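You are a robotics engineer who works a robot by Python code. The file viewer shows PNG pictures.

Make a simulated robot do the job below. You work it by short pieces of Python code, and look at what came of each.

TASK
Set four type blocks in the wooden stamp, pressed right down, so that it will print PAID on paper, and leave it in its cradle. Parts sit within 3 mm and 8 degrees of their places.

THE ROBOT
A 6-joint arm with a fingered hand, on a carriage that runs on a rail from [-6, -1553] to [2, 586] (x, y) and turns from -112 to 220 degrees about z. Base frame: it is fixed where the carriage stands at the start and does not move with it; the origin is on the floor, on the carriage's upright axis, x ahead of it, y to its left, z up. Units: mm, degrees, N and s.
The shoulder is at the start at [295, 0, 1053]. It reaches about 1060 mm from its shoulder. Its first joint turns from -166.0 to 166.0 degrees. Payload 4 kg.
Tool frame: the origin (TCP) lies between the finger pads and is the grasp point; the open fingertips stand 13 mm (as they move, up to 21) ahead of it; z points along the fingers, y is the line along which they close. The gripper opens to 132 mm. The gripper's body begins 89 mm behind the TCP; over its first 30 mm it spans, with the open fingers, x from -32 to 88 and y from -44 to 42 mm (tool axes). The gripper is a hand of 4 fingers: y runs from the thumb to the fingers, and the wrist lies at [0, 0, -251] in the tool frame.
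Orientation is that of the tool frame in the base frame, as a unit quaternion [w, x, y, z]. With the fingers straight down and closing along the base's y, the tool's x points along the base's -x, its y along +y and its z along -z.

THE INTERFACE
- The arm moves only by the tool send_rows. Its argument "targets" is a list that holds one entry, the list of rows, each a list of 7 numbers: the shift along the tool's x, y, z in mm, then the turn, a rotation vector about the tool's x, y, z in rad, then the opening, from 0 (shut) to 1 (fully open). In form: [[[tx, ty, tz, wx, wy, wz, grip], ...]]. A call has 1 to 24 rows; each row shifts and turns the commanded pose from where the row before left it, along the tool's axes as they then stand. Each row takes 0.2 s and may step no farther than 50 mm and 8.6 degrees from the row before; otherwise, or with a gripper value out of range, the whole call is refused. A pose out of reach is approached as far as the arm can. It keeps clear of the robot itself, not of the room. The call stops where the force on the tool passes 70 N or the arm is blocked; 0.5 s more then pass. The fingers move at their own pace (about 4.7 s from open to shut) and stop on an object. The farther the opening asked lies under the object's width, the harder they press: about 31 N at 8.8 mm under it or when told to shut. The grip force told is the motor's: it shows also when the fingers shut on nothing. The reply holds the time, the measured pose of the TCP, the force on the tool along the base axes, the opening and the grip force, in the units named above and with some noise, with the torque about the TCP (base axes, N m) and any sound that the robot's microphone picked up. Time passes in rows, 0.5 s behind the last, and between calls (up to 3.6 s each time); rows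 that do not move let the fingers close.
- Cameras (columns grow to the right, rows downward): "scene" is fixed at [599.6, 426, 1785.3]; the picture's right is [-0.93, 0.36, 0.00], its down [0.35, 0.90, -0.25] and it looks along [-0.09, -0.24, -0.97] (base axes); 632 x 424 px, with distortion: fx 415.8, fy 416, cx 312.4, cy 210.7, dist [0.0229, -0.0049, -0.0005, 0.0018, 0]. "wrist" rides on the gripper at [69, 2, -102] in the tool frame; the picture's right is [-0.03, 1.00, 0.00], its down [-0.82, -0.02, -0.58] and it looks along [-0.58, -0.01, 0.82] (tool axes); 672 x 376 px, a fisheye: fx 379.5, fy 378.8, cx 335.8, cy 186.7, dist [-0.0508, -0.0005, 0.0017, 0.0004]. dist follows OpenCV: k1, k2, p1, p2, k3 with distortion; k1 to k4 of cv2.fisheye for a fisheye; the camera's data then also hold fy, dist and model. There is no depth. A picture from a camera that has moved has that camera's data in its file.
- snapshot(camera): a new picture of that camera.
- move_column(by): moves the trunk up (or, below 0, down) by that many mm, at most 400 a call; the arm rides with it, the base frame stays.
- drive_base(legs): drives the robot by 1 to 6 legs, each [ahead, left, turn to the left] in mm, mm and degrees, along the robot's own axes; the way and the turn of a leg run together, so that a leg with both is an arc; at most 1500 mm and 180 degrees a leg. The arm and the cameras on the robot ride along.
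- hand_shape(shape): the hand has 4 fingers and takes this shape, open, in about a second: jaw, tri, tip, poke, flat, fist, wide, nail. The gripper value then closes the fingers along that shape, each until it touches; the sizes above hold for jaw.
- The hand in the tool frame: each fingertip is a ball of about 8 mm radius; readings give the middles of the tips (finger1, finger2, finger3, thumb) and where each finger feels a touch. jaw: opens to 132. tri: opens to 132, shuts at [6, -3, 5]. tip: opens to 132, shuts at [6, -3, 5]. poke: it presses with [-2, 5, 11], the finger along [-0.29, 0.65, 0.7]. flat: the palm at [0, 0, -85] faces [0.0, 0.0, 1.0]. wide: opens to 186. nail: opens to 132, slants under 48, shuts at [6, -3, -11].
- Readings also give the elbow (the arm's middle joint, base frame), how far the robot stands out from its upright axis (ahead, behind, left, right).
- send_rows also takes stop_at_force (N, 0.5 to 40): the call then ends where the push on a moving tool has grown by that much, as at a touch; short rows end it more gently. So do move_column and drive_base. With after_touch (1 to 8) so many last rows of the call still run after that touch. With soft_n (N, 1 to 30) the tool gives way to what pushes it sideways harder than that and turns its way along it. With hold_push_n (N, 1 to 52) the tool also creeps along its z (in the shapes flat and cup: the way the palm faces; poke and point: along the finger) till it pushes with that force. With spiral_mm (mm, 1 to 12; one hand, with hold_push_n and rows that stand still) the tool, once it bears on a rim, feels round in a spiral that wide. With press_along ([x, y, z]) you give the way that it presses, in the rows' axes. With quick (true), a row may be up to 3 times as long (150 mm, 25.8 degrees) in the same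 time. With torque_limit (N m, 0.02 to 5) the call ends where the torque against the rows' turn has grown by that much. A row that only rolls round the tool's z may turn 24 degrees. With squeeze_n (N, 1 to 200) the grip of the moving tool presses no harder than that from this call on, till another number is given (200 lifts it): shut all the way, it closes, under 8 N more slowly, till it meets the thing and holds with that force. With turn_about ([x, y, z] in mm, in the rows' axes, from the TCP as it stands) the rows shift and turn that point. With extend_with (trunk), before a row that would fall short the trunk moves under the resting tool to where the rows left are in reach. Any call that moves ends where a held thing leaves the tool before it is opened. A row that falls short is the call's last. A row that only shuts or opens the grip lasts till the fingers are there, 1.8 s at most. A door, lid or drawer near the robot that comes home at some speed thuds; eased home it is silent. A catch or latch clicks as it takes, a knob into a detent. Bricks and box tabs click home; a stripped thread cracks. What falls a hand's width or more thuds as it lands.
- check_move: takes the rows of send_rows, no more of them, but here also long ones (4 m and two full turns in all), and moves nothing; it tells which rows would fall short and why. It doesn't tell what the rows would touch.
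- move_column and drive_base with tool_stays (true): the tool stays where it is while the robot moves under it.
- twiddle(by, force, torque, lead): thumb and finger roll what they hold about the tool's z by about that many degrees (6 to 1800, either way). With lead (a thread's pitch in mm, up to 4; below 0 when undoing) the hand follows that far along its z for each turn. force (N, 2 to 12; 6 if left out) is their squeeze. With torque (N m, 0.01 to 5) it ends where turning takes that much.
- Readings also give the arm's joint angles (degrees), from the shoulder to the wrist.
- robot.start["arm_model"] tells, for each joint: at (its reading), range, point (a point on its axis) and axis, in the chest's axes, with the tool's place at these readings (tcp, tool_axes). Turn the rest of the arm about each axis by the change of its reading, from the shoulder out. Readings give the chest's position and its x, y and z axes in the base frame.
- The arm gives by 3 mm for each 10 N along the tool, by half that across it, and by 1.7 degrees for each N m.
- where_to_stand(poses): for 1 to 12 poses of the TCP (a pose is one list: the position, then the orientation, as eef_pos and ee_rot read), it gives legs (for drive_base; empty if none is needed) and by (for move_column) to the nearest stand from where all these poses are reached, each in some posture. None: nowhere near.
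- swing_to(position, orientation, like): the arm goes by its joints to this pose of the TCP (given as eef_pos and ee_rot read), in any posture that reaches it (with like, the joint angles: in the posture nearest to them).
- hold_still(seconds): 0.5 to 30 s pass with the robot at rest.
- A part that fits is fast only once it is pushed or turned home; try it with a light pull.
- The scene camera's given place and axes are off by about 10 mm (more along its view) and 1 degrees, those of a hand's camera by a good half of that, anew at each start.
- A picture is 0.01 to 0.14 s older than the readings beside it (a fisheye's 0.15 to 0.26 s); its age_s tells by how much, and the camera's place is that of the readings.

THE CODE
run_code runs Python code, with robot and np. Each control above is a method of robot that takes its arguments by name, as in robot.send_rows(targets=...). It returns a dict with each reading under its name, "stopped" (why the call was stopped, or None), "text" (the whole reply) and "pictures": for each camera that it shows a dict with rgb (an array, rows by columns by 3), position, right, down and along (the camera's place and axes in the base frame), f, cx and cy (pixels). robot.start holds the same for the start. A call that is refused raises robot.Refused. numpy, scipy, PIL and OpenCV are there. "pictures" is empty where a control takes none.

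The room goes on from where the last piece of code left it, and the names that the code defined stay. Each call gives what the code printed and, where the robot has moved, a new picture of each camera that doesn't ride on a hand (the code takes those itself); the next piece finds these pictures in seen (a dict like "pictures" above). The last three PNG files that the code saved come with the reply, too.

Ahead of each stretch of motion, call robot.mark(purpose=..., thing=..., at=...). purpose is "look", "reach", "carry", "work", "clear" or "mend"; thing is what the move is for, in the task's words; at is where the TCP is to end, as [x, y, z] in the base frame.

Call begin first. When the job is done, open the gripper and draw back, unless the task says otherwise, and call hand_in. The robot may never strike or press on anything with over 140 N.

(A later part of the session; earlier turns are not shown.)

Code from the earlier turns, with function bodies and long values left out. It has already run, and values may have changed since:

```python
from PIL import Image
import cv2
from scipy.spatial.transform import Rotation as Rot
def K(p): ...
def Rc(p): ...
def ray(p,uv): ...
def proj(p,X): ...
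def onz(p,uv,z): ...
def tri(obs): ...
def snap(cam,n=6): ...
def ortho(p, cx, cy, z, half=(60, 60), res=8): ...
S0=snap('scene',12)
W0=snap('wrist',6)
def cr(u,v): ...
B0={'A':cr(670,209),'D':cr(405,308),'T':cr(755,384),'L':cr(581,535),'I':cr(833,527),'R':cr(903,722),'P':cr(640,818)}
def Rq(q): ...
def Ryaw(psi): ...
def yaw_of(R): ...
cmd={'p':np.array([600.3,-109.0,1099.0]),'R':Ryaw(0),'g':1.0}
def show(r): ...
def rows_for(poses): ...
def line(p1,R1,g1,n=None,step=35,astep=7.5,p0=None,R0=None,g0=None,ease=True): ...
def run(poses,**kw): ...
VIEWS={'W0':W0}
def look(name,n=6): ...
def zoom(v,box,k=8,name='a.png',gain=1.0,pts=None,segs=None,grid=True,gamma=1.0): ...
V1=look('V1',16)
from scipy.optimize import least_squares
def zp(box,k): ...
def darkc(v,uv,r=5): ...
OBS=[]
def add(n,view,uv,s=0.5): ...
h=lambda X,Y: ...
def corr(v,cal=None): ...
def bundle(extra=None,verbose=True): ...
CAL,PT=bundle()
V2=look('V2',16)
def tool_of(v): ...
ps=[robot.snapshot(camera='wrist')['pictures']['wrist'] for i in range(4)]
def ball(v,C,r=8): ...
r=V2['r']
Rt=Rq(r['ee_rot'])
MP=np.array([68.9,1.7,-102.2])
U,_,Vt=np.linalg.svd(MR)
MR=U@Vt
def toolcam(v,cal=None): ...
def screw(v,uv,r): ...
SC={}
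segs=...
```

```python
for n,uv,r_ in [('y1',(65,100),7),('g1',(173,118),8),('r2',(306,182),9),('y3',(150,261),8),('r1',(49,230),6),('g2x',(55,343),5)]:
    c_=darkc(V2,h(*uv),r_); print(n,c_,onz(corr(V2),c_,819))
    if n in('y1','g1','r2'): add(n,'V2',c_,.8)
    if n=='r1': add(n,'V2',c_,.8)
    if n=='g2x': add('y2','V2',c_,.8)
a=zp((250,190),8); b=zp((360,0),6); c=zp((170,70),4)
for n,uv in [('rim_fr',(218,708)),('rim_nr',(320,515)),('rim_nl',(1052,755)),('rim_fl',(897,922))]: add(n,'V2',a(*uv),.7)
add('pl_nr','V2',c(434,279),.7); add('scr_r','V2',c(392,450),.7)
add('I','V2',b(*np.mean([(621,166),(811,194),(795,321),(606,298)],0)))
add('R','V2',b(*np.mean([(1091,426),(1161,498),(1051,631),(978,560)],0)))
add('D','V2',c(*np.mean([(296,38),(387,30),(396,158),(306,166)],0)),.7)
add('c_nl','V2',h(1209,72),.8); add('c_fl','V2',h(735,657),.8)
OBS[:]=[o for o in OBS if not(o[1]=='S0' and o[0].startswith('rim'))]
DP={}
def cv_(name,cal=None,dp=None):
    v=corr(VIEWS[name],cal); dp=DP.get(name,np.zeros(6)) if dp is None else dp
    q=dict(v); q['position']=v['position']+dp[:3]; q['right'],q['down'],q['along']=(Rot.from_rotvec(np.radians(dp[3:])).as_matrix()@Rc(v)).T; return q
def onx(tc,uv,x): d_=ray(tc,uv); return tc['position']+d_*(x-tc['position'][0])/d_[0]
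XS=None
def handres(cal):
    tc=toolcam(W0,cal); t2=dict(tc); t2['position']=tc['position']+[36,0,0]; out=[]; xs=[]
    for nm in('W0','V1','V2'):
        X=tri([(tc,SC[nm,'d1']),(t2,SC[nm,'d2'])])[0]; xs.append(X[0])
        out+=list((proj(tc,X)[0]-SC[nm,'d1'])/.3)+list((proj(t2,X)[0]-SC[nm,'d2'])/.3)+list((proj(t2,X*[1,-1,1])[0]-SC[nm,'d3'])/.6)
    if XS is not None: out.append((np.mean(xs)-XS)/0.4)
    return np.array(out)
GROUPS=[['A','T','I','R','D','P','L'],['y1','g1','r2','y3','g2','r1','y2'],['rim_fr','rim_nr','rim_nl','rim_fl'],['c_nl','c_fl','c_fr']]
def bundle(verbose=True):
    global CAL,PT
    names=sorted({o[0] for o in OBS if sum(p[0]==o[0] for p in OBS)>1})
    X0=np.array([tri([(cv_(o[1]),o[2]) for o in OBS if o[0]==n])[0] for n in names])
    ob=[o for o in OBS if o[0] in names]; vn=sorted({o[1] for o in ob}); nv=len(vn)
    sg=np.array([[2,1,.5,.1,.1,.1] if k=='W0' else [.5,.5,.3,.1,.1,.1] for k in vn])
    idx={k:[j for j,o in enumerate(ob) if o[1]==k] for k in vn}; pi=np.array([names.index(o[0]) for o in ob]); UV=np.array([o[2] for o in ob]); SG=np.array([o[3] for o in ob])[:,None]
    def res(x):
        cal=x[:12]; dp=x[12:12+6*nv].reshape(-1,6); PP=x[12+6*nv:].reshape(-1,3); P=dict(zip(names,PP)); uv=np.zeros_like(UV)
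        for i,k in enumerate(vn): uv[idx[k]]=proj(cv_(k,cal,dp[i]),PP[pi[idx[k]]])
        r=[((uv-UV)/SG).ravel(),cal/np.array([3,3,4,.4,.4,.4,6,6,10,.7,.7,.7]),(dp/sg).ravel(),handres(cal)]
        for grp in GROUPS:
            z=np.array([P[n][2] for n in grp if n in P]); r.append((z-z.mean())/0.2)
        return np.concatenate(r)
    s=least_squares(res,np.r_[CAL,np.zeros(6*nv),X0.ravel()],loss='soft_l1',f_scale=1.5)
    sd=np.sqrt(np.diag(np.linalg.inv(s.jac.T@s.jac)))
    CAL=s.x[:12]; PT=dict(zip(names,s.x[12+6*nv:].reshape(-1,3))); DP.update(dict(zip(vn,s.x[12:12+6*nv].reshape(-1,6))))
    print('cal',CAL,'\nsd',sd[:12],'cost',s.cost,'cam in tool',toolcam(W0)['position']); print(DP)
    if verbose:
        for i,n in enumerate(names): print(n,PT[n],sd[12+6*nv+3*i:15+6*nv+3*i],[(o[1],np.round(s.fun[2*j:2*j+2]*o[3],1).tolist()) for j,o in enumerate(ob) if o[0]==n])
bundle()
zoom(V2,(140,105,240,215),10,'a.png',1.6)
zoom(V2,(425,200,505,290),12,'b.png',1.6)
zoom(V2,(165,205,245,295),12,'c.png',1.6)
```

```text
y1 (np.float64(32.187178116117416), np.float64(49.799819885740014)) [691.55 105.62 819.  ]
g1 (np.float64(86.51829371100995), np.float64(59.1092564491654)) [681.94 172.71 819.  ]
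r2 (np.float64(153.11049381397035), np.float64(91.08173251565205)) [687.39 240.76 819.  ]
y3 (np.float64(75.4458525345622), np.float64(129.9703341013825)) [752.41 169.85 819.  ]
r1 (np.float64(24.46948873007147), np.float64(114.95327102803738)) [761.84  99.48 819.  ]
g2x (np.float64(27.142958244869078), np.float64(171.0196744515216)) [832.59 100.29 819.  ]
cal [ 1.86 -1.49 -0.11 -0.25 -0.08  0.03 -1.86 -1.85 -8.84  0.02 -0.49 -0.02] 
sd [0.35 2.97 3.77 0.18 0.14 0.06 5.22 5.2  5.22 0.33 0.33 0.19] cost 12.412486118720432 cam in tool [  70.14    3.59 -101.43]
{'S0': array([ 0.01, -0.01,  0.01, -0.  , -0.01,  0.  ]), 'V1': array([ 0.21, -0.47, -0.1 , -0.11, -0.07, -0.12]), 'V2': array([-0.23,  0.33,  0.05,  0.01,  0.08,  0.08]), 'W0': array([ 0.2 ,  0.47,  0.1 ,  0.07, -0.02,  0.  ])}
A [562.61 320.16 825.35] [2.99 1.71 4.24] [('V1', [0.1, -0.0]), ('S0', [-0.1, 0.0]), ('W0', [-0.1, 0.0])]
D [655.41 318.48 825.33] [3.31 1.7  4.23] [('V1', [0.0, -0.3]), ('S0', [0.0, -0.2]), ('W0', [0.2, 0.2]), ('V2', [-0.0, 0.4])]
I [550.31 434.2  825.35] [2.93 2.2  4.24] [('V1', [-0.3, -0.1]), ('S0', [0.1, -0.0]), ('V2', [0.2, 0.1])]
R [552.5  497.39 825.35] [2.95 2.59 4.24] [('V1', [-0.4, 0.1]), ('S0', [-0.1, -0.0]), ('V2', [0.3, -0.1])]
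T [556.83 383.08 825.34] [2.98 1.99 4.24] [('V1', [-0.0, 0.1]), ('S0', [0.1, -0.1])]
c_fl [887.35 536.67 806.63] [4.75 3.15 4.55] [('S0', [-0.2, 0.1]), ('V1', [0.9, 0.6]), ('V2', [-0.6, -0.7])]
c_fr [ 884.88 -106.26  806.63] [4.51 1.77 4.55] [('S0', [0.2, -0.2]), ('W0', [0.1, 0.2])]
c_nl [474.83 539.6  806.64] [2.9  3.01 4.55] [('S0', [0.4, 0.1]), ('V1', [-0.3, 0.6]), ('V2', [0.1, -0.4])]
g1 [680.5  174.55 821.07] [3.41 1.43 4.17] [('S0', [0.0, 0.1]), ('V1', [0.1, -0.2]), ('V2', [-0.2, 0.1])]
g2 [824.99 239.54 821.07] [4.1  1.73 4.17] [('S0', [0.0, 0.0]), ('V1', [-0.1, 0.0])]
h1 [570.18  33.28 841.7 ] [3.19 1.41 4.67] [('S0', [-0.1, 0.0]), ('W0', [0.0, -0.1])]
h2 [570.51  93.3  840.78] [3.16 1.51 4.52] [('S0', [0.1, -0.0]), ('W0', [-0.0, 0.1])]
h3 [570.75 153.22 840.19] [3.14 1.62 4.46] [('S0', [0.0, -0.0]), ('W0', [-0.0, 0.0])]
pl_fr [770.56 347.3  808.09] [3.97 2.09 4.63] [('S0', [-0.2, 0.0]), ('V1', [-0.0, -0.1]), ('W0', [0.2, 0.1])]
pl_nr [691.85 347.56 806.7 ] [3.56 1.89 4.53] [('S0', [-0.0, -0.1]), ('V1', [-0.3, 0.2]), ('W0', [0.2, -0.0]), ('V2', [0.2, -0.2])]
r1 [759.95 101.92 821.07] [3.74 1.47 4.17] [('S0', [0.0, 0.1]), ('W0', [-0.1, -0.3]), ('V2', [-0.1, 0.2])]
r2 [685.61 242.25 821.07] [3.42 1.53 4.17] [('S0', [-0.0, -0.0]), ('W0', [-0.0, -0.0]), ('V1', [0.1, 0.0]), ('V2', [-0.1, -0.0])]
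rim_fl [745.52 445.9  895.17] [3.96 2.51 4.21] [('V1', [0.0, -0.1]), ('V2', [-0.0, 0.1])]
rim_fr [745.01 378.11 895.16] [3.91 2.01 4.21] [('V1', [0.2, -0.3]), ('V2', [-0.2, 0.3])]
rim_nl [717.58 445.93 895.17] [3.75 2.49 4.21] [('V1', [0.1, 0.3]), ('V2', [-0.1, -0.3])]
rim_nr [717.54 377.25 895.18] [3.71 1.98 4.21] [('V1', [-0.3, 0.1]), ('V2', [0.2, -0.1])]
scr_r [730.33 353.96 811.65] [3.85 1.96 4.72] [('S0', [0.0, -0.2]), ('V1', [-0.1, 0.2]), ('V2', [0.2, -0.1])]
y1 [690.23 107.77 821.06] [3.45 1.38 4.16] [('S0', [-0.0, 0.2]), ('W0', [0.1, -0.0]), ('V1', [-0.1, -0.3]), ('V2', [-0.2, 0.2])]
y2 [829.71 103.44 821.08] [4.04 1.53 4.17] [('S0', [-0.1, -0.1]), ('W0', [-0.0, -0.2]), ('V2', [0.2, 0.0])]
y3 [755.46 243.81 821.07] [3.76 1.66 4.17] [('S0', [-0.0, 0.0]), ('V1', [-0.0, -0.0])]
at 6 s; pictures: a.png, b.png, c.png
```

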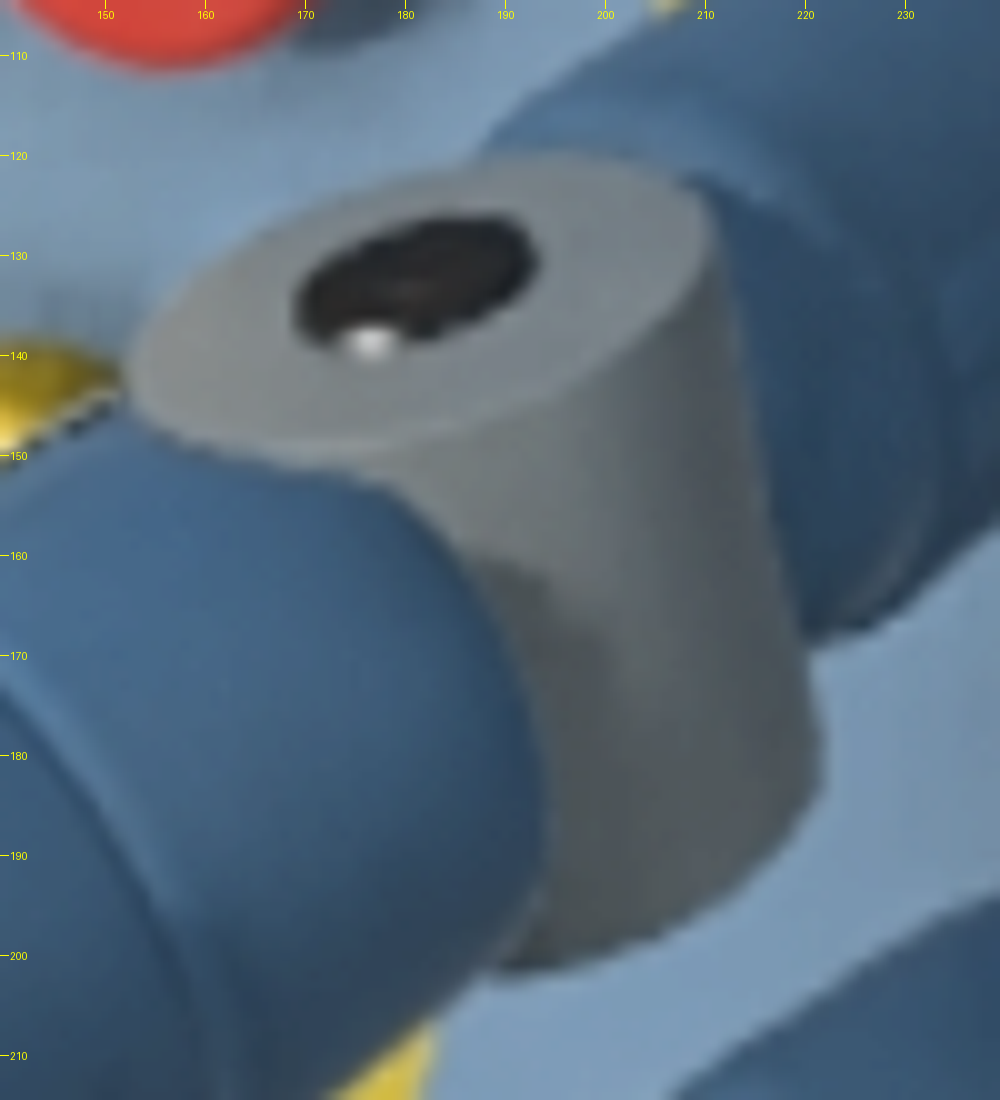

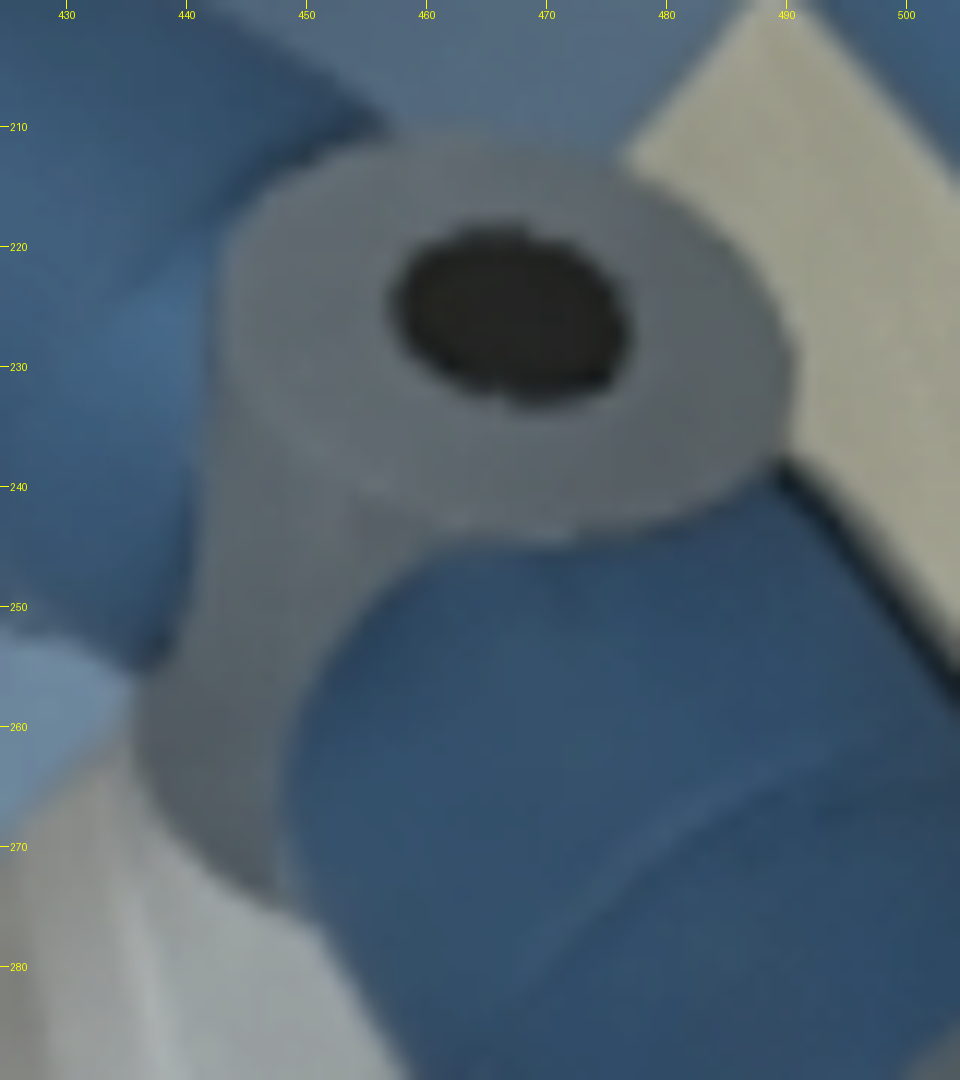

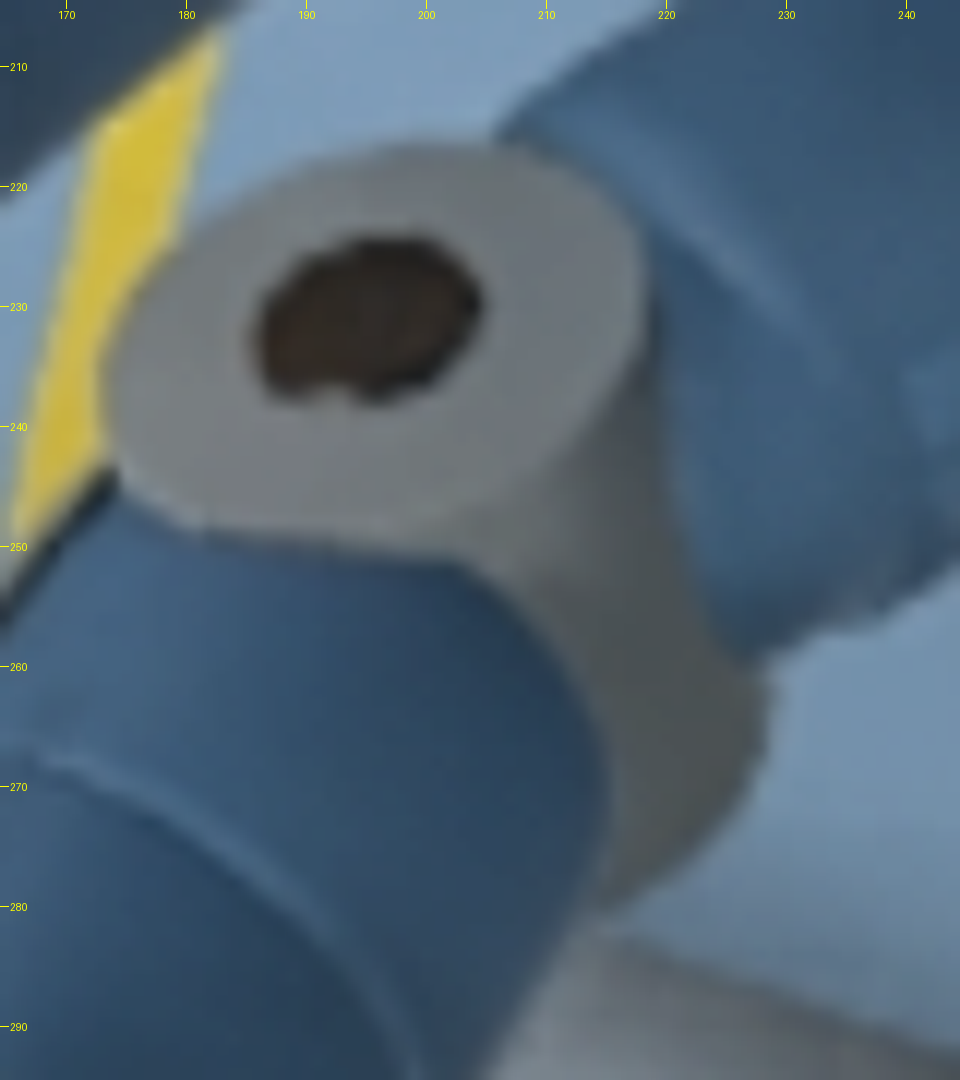

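```python
tc=toolcam(V2); t2=dict(tc); t2['position']=tc['position']+[36,0,0]
D1={nm:tri([(tc,SC[nm,'d1']),(t2,SC[nm,'d2'])])[0] for nm in('W0','V1','V2')}; print(D1)
xs=np.mean([d[0] for d in D1.values()])
def cyl(f,near,far,xn):
    def res(p):
        return [np.hypot(*(onx(tc,f(*q),xn)[1:]-p[:2]))-p[2] for q in near]+[np.hypot(*(onx(tc,f(*q),p[3])[1:]-p[:2]))-p[2] for q in far]
    c0=np.mean([onx(tc,f(*q),xn) for q in near],0)
    s=least_squares(res,[c0[1],c0[2],7,xn-20]); print(s.x,'mid x',(s.x[3]+xn)/2,np.abs(s.fun).max())
cyl(zp((140,105),10),[(122,380),(200,270),(320,195),(560,150),(690,185),(715,230),(640,345),(480,425),(330,455),(190,440)],[(824,770),(790,845),(730,900),(640,950),(520,982)],xs-.3)
cyl(zp((425,200),12),[(218,280),(300,178),(450,138),(620,165),(750,255),(797,370),(750,485),(560,543),(380,500)],[(131,710),(145,780),(200,860),(290,920)],xs-.3-36)
cyl(zp((165,205),12),[(98,380),(150,270),(300,172),(450,143),(600,190),(648,280),(580,420),(420,520),(250,532),(130,480)],[(772,700),(755,780),(700,850),(620,910)],xs-.3-36)
# distal link length must be constant: tips at y=74,47.1,28.5 z=5
for dz in (-4,-2,0,2,4): print(dz,[np.hypot(y-D1[n][1],5-(D1[n][2]+dz)) for n,y in (('W0',74),('V1',47.3),('V2',28.4))])
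```

```text
{'W0': array([ 31.57,  68.42, -24.2 ]), 'V1': array([ 31.55,  56.09, -22.29]), 'V2': array([ 31.51,  41.78, -19.05])}
[-35.68 -23.12   7.97  15.77] mid x 23.507799773680574 0.3816397158294462
[ 41.77 -19.2    7.81 -20.  ] mid x -12.378804946259324 0.1689243157107443
[-42.13 -19.37   7.65 -20.34] mid x -12.546276054473704 0.0992408302772283
-4 [np.float64(33.6635827581754), np.float64(32.49829262304426), np.float64(31.081935371121336)]
-2 [np.float64(31.69303440081329), np.float64(30.577574989706054), np.float64(29.289393784489135)]
0 [np.float64(29.726420150192073), np.float64(28.667702403387363), np.float64(27.52545131530413)]
2 [np.float64(27.764575998209587), np.float64(26.77099605780976), np.float64(25.7959754992806)]
4 [np.float64(25.808589767264824), np.float64(24.890466021457893), np.float64(24.108385134798894)]
at 6 s; pictures: none, as the robot has not moved
```

```python
c=zp((170,70),4)
sil={(18,-28.6):[(245,100),(300,118),(340,165),(358,220),(345,265)],(18,28.4):[(1015,78),(960,100),(920,150),(907,205),(925,260)],(-18,28.2):[(980,473),(925,490),(888,530),(876,570),(895,625)],(-18,-28.2):[(320,491),(370,510),(400,545),(416,585),(400,630)]}
def rs(p,fix=None):
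    C=np.array([p[0] if fix is None else fix,p[1],p[2]]); out=[]
    for (x,y),pts in sil.items():
        for q in pts: out.append(np.linalg.norm(np.cross(np.array([x,y,5])-C,ray(tc,c(*q))))-p[3])
    return out
for fix in (None,64.6):
    s=least_squares(rs,[65,3.5,-97,8],args=(fix,)); print(s.x,s.fun)
t3=dict(tc); t3['position']=np.array([64.6,3.59,s.x[2]])
for nm,y in(('W0',74),('V1',47.3),('V2',28.4)):
    zoom(VIEWS[nm],(60,60,620,290),3,nm+'.png',1.4,segs=[ball(t3,np.array([x,sy*y,5.])) for x in(18,-18) for sy in(1,-1)])
```

```text
[ 64.48   3.91 -93.91   8.27] [ 0.2  -0.09 -0.26  0.37  0.37  0.2  -0.29 -0.47 -0.03  0.26  0.46  0.13
  0.08  0.18 -0.22  0.06 -0.29 -0.39  0.1  -0.38]
[ 65.     3.91 -94.11   8.24] [ 0.26 -0.06 -0.26  0.35  0.36  0.26 -0.27 -0.47 -0.05  0.25  0.47  0.11
  0.05  0.16 -0.21  0.05 -0.31 -0.41  0.09 -0.36]
at 6 s; pictures: W0.png, V1.png, V2.png
```

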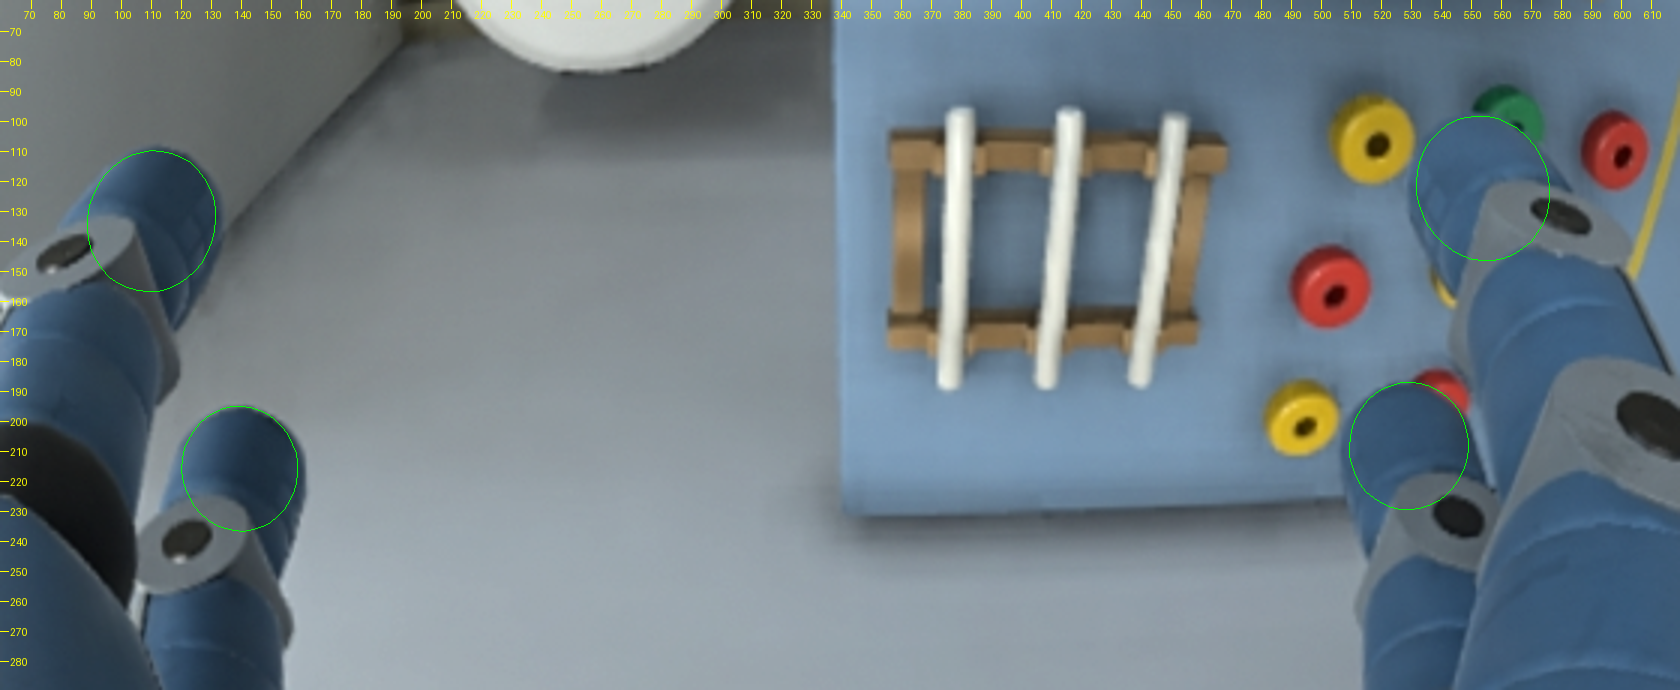

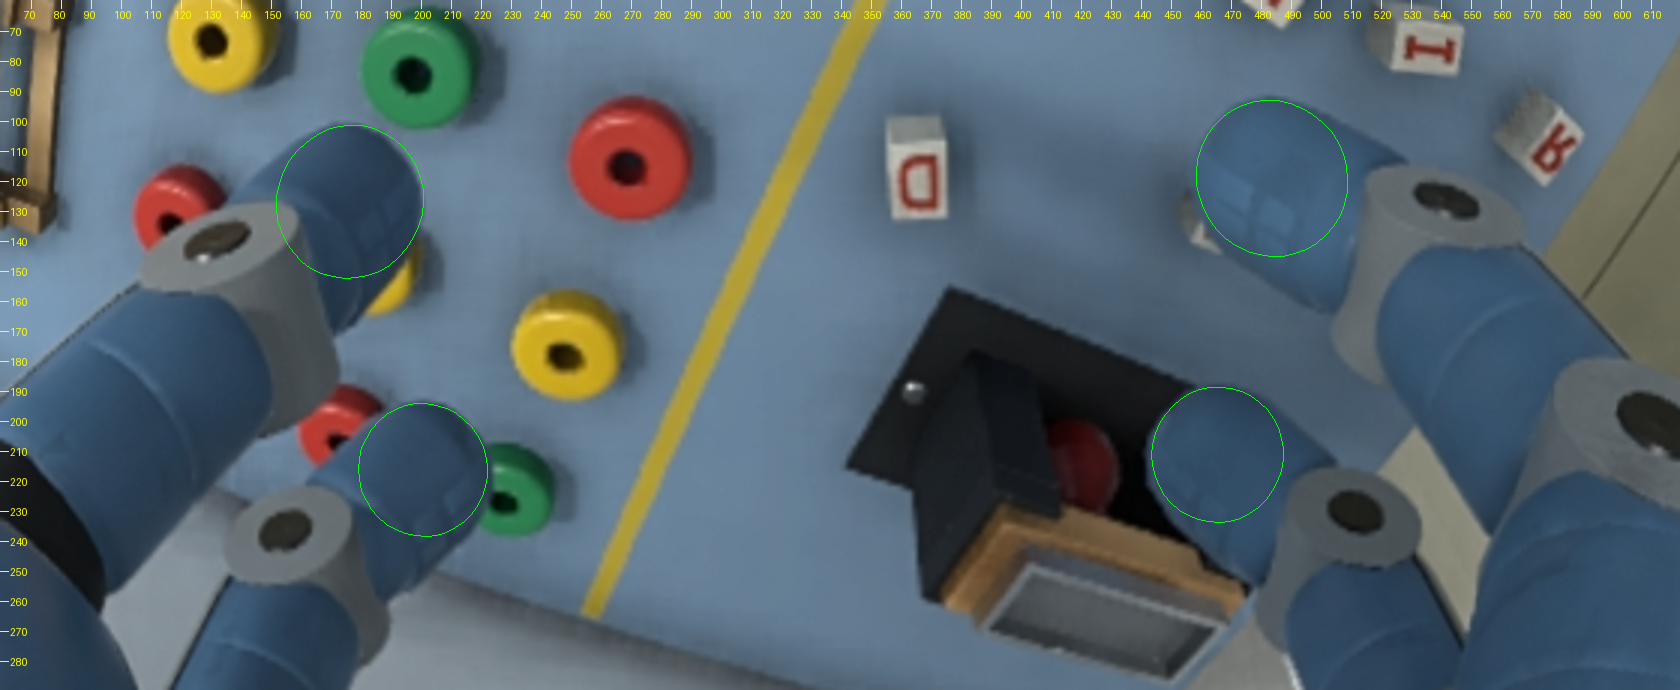

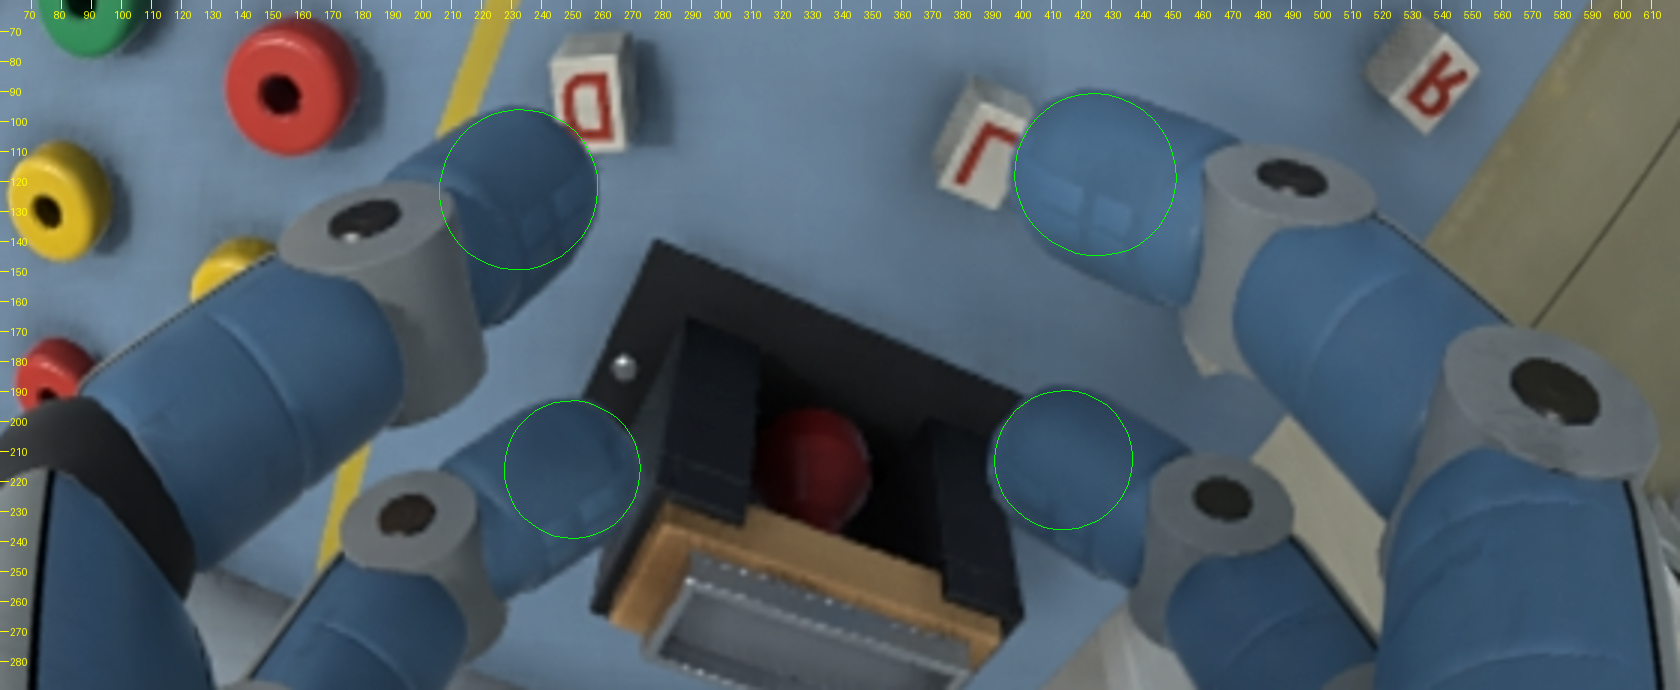

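```python
XS=26.0
_hr=handres
SIL=[(np.array([x,y,5.]),c(*q)) for (x,y),pts in sil.items() for q in pts]
def handres(cal):
    tc=toolcam(W0,cal)
    return np.r_[_hr(cal),[(np.linalg.norm(np.cross(C-tc['position'],ray(tc,uv)))-8.3)/0.4 for C,uv in SIL]]
bundle()
ZT=PT['I'][2]
print('P',onz(cv_('S0'),B0['P'],ZT),'L',onz(cv_('S0'),B0['L'],ZT))
def rect(view,f,q,z):
    P=np.array([onz(cv_(view),f(*x),z) for x in q]); E=np.roll(P,-1,0)-P
    print(P.mean(0),np.linalg.norm(E,axis=1),np.degrees(np.arctan2(E[:,1],E[:,0])))
    return P
b=zp((390,0),6)
for n,q in [('A',[(88,82),(195,38),(269,198),(161,245)]),('T',[(597,222),(678,289),(584,420),(505,356)]),('I',[(817,400),(948,412),(936,512),(803,499)])]: print(n,end=' '); rect('V1',b,q,ZT)
print('D',end=' '); rect('V1',zp((340,85),14),[(230,325),(496,305),(503,668),(243,680)],ZT)
b=zp((360,0),6)
PI=rect('V2',b,[(621,166),(811,194),(795,321),(606,298)],ZT); PR=rect('V2',b,[(1091,426),(1161,498),(1051,631),(978,560)],ZT)
def below(view,P,uv):
    v=cv_(view); return least_squares(lambda z:proj(v,[P[0],P[1],z[0]])[0]-uv,[P[2]-20]).x
print('foot z',below('V2',PR[0],b(1028,379)),below('V2',PR[3],b(922,505)),below('V2',PI[0],b(571,137)))
a=zp((250,190),8)
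print('inner'); Pi=rect('V2',a,[(231,705),(329,532),(1030,762),(892,914)],PT['rim_fl'][2])
print('outer'); Po=rect('V2',a,[(202,717),(315,503),(1072,750),(903,935)],PT['rim_fl'][2])
print('wall foot',below('V2',Po[1],a(322,420)),below('V2',Po[2],a(1062,675)),'floor',below('V2',Pi[3],a(888,850)))
Image.fromarray(ortho(cv_('S0'),640,494,ZT,(25,25),16)).save('a.png')
```

```text
cal [ 2.06 -1.4   9.29 -0.32 -0.06  0.05 -3.03 -0.51 -6.2  -0.24 -0.64  0.01] 
sd [0.31 0.4  0.54 0.17 0.13 0.05 5.41 5.11 3.95 0.31 0.33 0.19] cost 20.940615261606702 cam in tool [ 64.63   3.66 -93.81]
{'S0': array([ 0.02, -0.01,  0.01,  0.  , -0.01,  0.  ]), 'V1': array([ 0.17, -0.6 , -0.07, -0.12, -0.08, -0.12]), 'V2': array([-0.16,  0.38,  0.01,  0.02,  0.08,  0.09]), 'W0': array([-0.5 ,  0.6 ,  0.14,  0.09, -0.01,  0.01])}
A [567.9  323.05 816.17] [0.9  0.84 1.7 ] [('V1', [0.0, -0.0]), ('S0', [-0.1, 0.0]), ('W0', [-0.1, 0.0])]
D [661.25 321.36 816.15] [1.14 0.82 1.7 ] [('V1', [-0.0, -0.3]), ('S0', [-0.0, -0.2]), ('W0', [0.2, 0.2]), ('V2', [0.0, 0.4])]
I [555.47 437.82 816.17] [0.92 1.24 1.7 ] [('V1', [-0.2, -0.1]), ('S0', [0.1, -0.0]), ('V2', [0.1, 0.1])]
R [557.67 501.45 816.17] [1.01 1.62 1.7 ] [('V1', [-0.3, 0.0]), ('S0', [-0.1, 0.0]), ('V2', [0.3, -0.1])]
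T [562.08 386.36 816.16] [0.95 1.09 1.71] [('V1', [-0.0, 0.0]), ('S0', [0.1, -0.1])]
c_fl [895.17 541.28 797.32] [2.69 2.16 2.12] [('S0', [-0.2, 0.1]), ('V1', [0.9, 0.7]), ('V2', [-0.6, -0.8])]
c_fr [ 892.06 -105.72  797.32] [2.42 1.75 2.12] [('S0', [0.2, -0.2]), ('W0', [0.1, 0.2])]
c_nl [479.52 543.94 797.33] [1.45 2.08 2.12] [('S0', [0.4, 0.1]), ('V1', [-0.3, 0.5]), ('V2', [0.0, -0.4])]
g1 [686.45 176.6  811.89] [1.11 0.93 1.44] [('S0', [0.0, 0.1]), ('V1', [0.0, -0.2]), ('V2', [-0.1, 0.2])]
g2 [831.97 241.94 811.89] [1.85 1.13 1.44] [('S0', [0.1, 0.1]), ('V1', [-0.1, 0.0])]
h1 [575.55  34.61 832.13] [1.16 1.23 2.48] [('S0', [-0.2, 0.0]), ('W0', [0.1, -0.2])]
h2 [575.86  94.94 831.35] [1.15 1.24 2.27] [('S0', [0.0, -0.0]), ('W0', [-0.0, 0.0])]
h3 [576.09 155.17 830.87] [1.15 1.25 2.18] [('S0', [-0.0, 0.0]), ('W0', [0.0, -0.0])]
pl_fr [777.18 350.43 798.86] [1.94 1.32 2.42] [('S0', [-0.1, 0.0]), ('V1', [-0.0, -0.1]), ('W0', [0.2, 0.1])]
pl_nr [697.95 350.64 797.45] [1.52 1.02 2.29] [('S0', [-0.0, -0.1]), ('V1', [-0.3, 0.2]), ('W0', [0.2, -0.0]), ('V2', [0.2, -0.1])]
r1 [766.38 103.53 811.9 ] [1.42 1.18 1.43] [('S0', [0.0, 0.1]), ('W0', [-0.1, -0.2]), ('V2', [-0.1, 0.2])]
r2 [691.62 244.67 811.89] [1.11 0.83 1.43] [('S0', [-0.0, -0.0]), ('W0', [-0.0, -0.0]), ('V1', [0.1, 0.0]), ('V2', [-0.1, -0.0])]
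rim_fl [751.82 449.5  886.68] [2.17 1.72 1.85] [('V1', [0.1, -0.0]), ('V2', [-0.0, 0.0])]
rim_fr [751.25 381.27 886.67] [2.09 1.15 1.85] [('V1', [0.2, -0.2]), ('V2', [-0.2, 0.2])]
rim_nl [723.69 449.51 886.67] [1.9  1.7  1.85] [('V1', [0.1, 0.4]), ('V2', [-0.1, -0.3])]
rim_nr [723.59 380.39 886.69] [1.82 1.11 1.85] [('V1', [-0.3, 0.1]), ('V2', [0.2, -0.1])]
scr_r [736.67 357.08 802.48] [1.93 1.1  2.63] [('S0', [0.1, -0.2]), ('V1', [-0.2, 0.2]), ('V2', [0.2, -0.1])]
y1 [696.22 109.45 811.89] [1.13 1.05 1.43] [('S0', [-0.0, 0.2]), ('W0', [0.1, -0.0]), ('V1', [-0.1, -0.3]), ('V2', [-0.2, 0.2])]
y2 [836.6  105.04 811.9 ] [1.7  1.24 1.43] [('S0', [-0.1, -0.1]), ('W0', [-0.1, -0.1]), ('V2', [0.3, 0.1])]
y3 [761.94 246.26 811.89] [1.52 1.02 1.44] [('S0', [0.0, 0.0]), ('V1', [-0.0, -0.0])]
P [646.18 498.4  816.17] L [632.8  410.71 816.17]
A [567.9  323.16 816.17] [15.24 23.87 15.92 24.16] [ 140.86   51.59  -38.07 -130.02]
T [561.98 386.46 816.17] [15.91 23.95 15.57 23.65] [ 82.87  -5.68 -98.28 175.17]
I [555.33 438.32 816.17] [23.46 16.13 24.2  15.54] [ 116.44   28.55  -64.94 -154.1 ]
D [661.65 321.59 816.17] [15.71 24.27 15.88 23.73] [ 119.06   27.23  -62.91 -153.2 ]
[555.32 437.9  816.17] [23.8  15.77 24.   15.92] [ 115.24   26.45  -64.4  -154.29]
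[557.76 501.46 816.17] [15.53 23.92 15.91 23.66] [ 84.34  -6.18 -96.63 172.92]
foot z [797.78] [797.67] [797.41]
inner
[737.94 415.19 886.68] [24.66 66.74 25.22 66.29] [-178.95   89.77   -0.    -90.73]
outer
[737.87 415.48 886.68] [30.14 71.58 30.78 70.63] [-178.06   90.06    0.12  -90.47]
wall foot [876.92] [877.64] floor [878.83]
at 6 s; pictures: a.png
```

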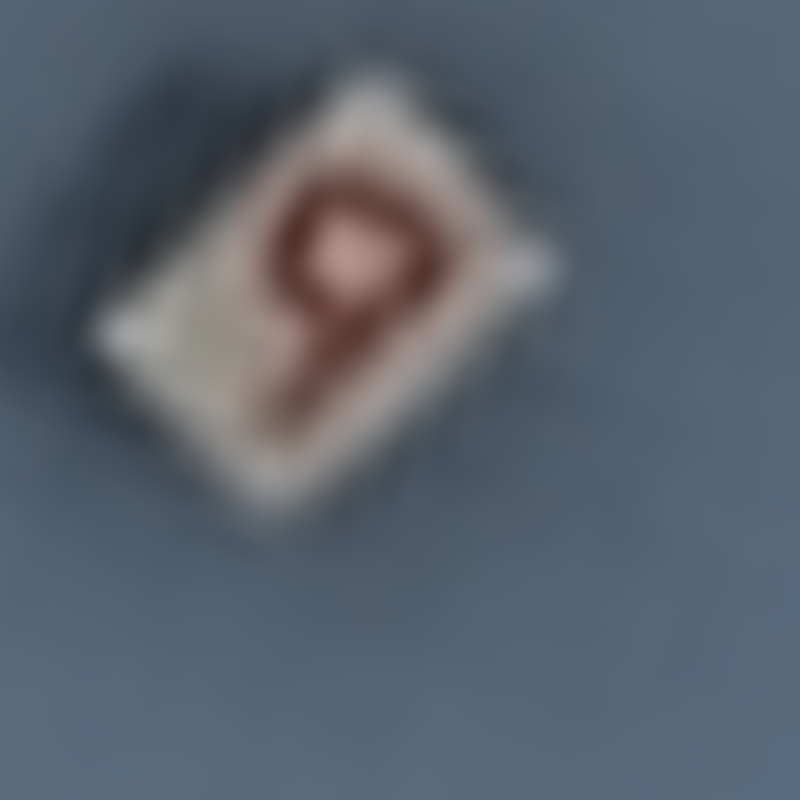

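```python
from math import comb
def tcp_for(xy,psi,z,off=(18,0)):
    o=Ryaw(psi).apply([off[0],off[1],0]); return np.array([xy[0]-o[0],xy[1]-o[1],z])
def curve(ctrl,psi1,g1,step=35,astep=7.8,yawspan=(0,1),gspan=(0,1),psi0=None,n=None):
    C=np.array([cmd['p']]+list(ctrl),float); m=len(C)-1; T=np.linspace(0,1,400)
    B=sum(comb(m,i)*np.outer(T**i*(1-T)**(m-i),C[i]) for i in range(m+1))
    L=np.r_[0,np.cumsum(np.linalg.norm(np.diff(B,axis=0),axis=1))]; s=L/L[-1]
    psi0=yaw_of(cmd['R']) if psi0 is None else psi0
    u=np.clip((s-yawspan[0])/(yawspan[1]-yawspan[0]),0,1); u=0.6*u+0.4*(1-np.cos(np.pi*u))/2; Y=psi0+(psi1-psi0)*u
    cost=np.r_[0,np.cumsum(np.maximum(np.diff(L)/(step*np.clip(0.3+np.minimum(L[1:],L[-1]-L[1:])/50,0,1)),np.abs(np.diff(Y))/astep))]
    n=int(np.ceil(cost[-1])) if n is None else n; out=[]
    for i in range(1,n+1):
        c_=cost[-1]*i/n; gg=np.clip((i/n-gspan[0])/(gspan[1]-gspan[0]),0,1)
        out.append((np.array([np.interp(c_,cost,B[:,k]) for k in range(3)]),Ryaw(np.interp(c_,cost,Y)),cmd['g']+(g1-cmd['g'])*gg))
    return out
T=tcp_for((646.2,498.4),43,845)
ps=curve([[640,515,960],T+[0,0,60],T],43,0.30)
for p_ in ps: print(p_[0],round(yaw_of(p_[1]),1))
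robot.mark(purpose='reach',thing='type block P',at=[float(T[0]),float(T[1]),817])
r=run(ps+[ps[-1]])
V3=look('V3',12)
zoom(V3,(240,10,420,170),7,'a.png',1.3)
```

```text
[614.44 368.66 964.43] 28.6
[619.28 394.04 962.5 ] 29.9
[625.86 424.85 958.01] 32.0
[633.32 454.68 949.94] 34.3
[641.79 481.8  935.82] 36.8
[650.47 501.47 912.72] 39.2
[656.75 509.58 882.78] 41.2
[659.05 510.68 858.15] 42.5
[659.36 510.68 845.  ] 43.0
{'stopped': None, 'time_s': 8.2, 'eef_pos': [658.1, 510.3, 845.7], 'ee_rot': [-0.001, -0.365, 0.931, 0.0], 'contact_force': [-0.4, -0.6, -0.5], 'torque': [0.0, 0.01, 0.01], 'width': 40.2, 'gripper_force': 0.0, 'shape': 'tip', 'fingertips': [[18.1, 28.3, 5.1], [-17.6, 27.9, 5.1], [-17.9, -27.8, 4.7], [17.9, -28.2, 4.9]], 'joint angles': [-54.6, 44.6, 0.0, 88.9, 0.0, 46.5, -78.3], "joints allow a turn about the tool's z of": [250.0, -90.0]} yaw 42.82
at 8 s; pictures: scene, w.png, a.png
```

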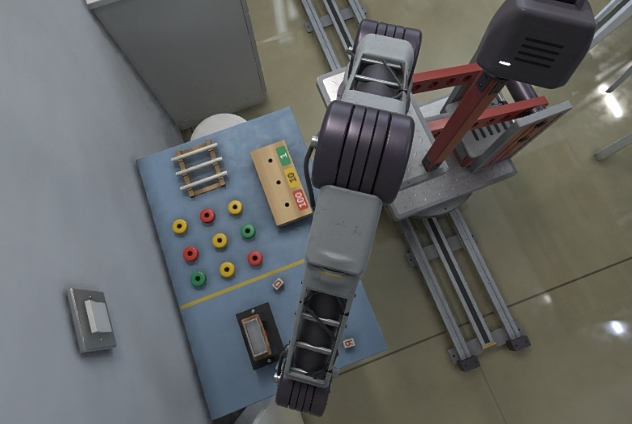

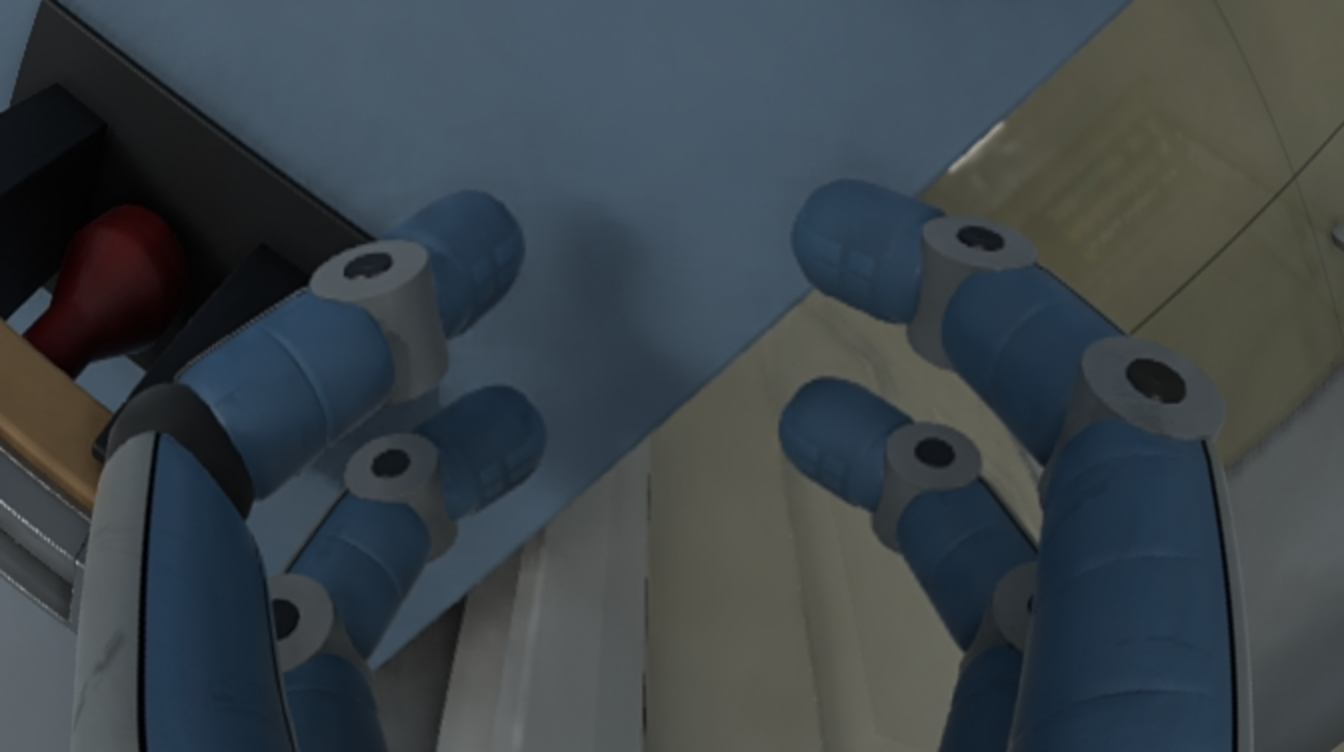

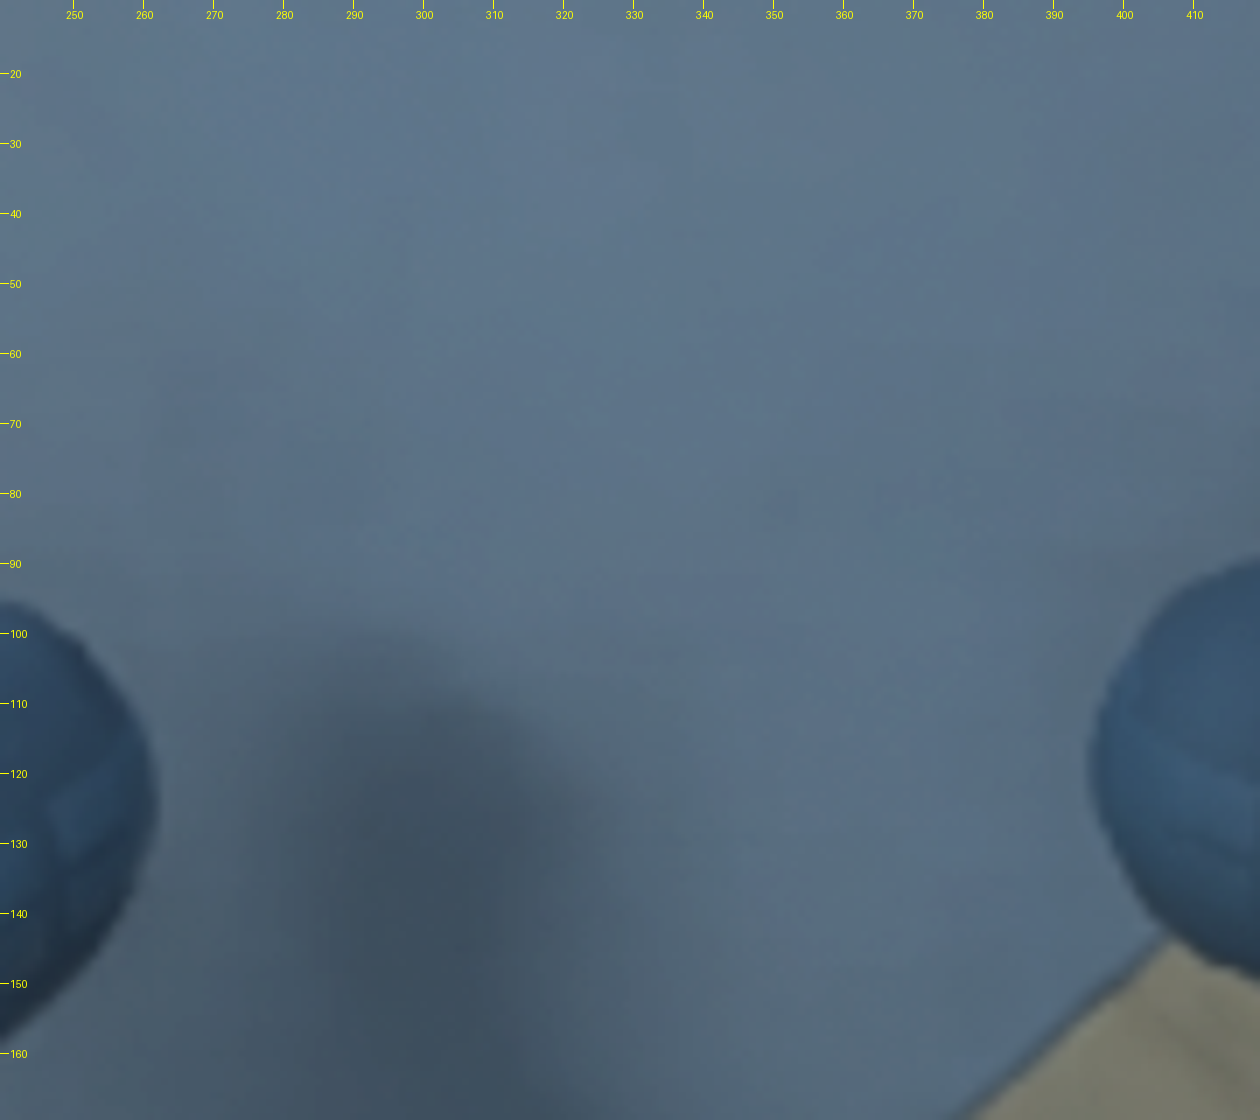

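```python
print(r['text'])
S1=snap('scene',8); VIEWS['S1']=S1
print(proj(cv_('V3'),[[646.2,498.4,816],[632.8,410.7,816],PT['R'],PT['pl_nr']]))
zoom(S1,(120,90,440,424),4,'a.png',1.3)
im1=zoom(S0,(230,260,400,424),4,None,1.3); im2=zoom(S1,(230,260,400,424),4,None,1.3)
im=Image.new('RGB',(im1.width*2,im1.height)); im.paste(im1,(0,0)); im.paste(im2,(im1.width,0)); im.save('b.png')
v=snap('wrist',4); zoom(v,(0,0,672,376),2,'c.png',1.6)
```

```text
time_s: 8.2
eef_pos: [658.1, 510.3, 845.7]
ee_rot: [-0.001, -0.365, 0.931, 0.0]
contact_force: [-0.4, -0.6, -0.5]
torque: [0.0, 0.01, 0.01]
width: 40.2
gripper_force: 0.0
shape: tip
fingertips: [[18.1, 28.3, 5.1], [-17.6, 27.9, 5.1], [-17.9, -27.8, 4.7], [17.9, -28.2, 4.9]]
joint angles: [-54.6, 44.6, 0.0, 88.9, 0.0, 46.5, -78.3]
elbow: [482.9, 264.2, 1329.7]
joints allow a turn about the tool's z of: [250.0, -90.0]
trunk travel left (down, up): [-369.0, 260.0]
robot x, y, heading: [2.2, -1.5, 0.1]
stands out: [722.0, 300.0, 817.0, 1784.0]
chest position: [295.4, 0.4, 1053.4]
chest axes: [[1.0, 0.0, 0.0], [0.0, 1.0, 0.0], [0.0, 0.0, 1.0]]
[[321.78  90.89]
 [151.7  -76.79]
 [504.71 -71.66]
 [ 24.25  -4.01]]
at 8 s; pictures: a.png, b.png, c.png
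```

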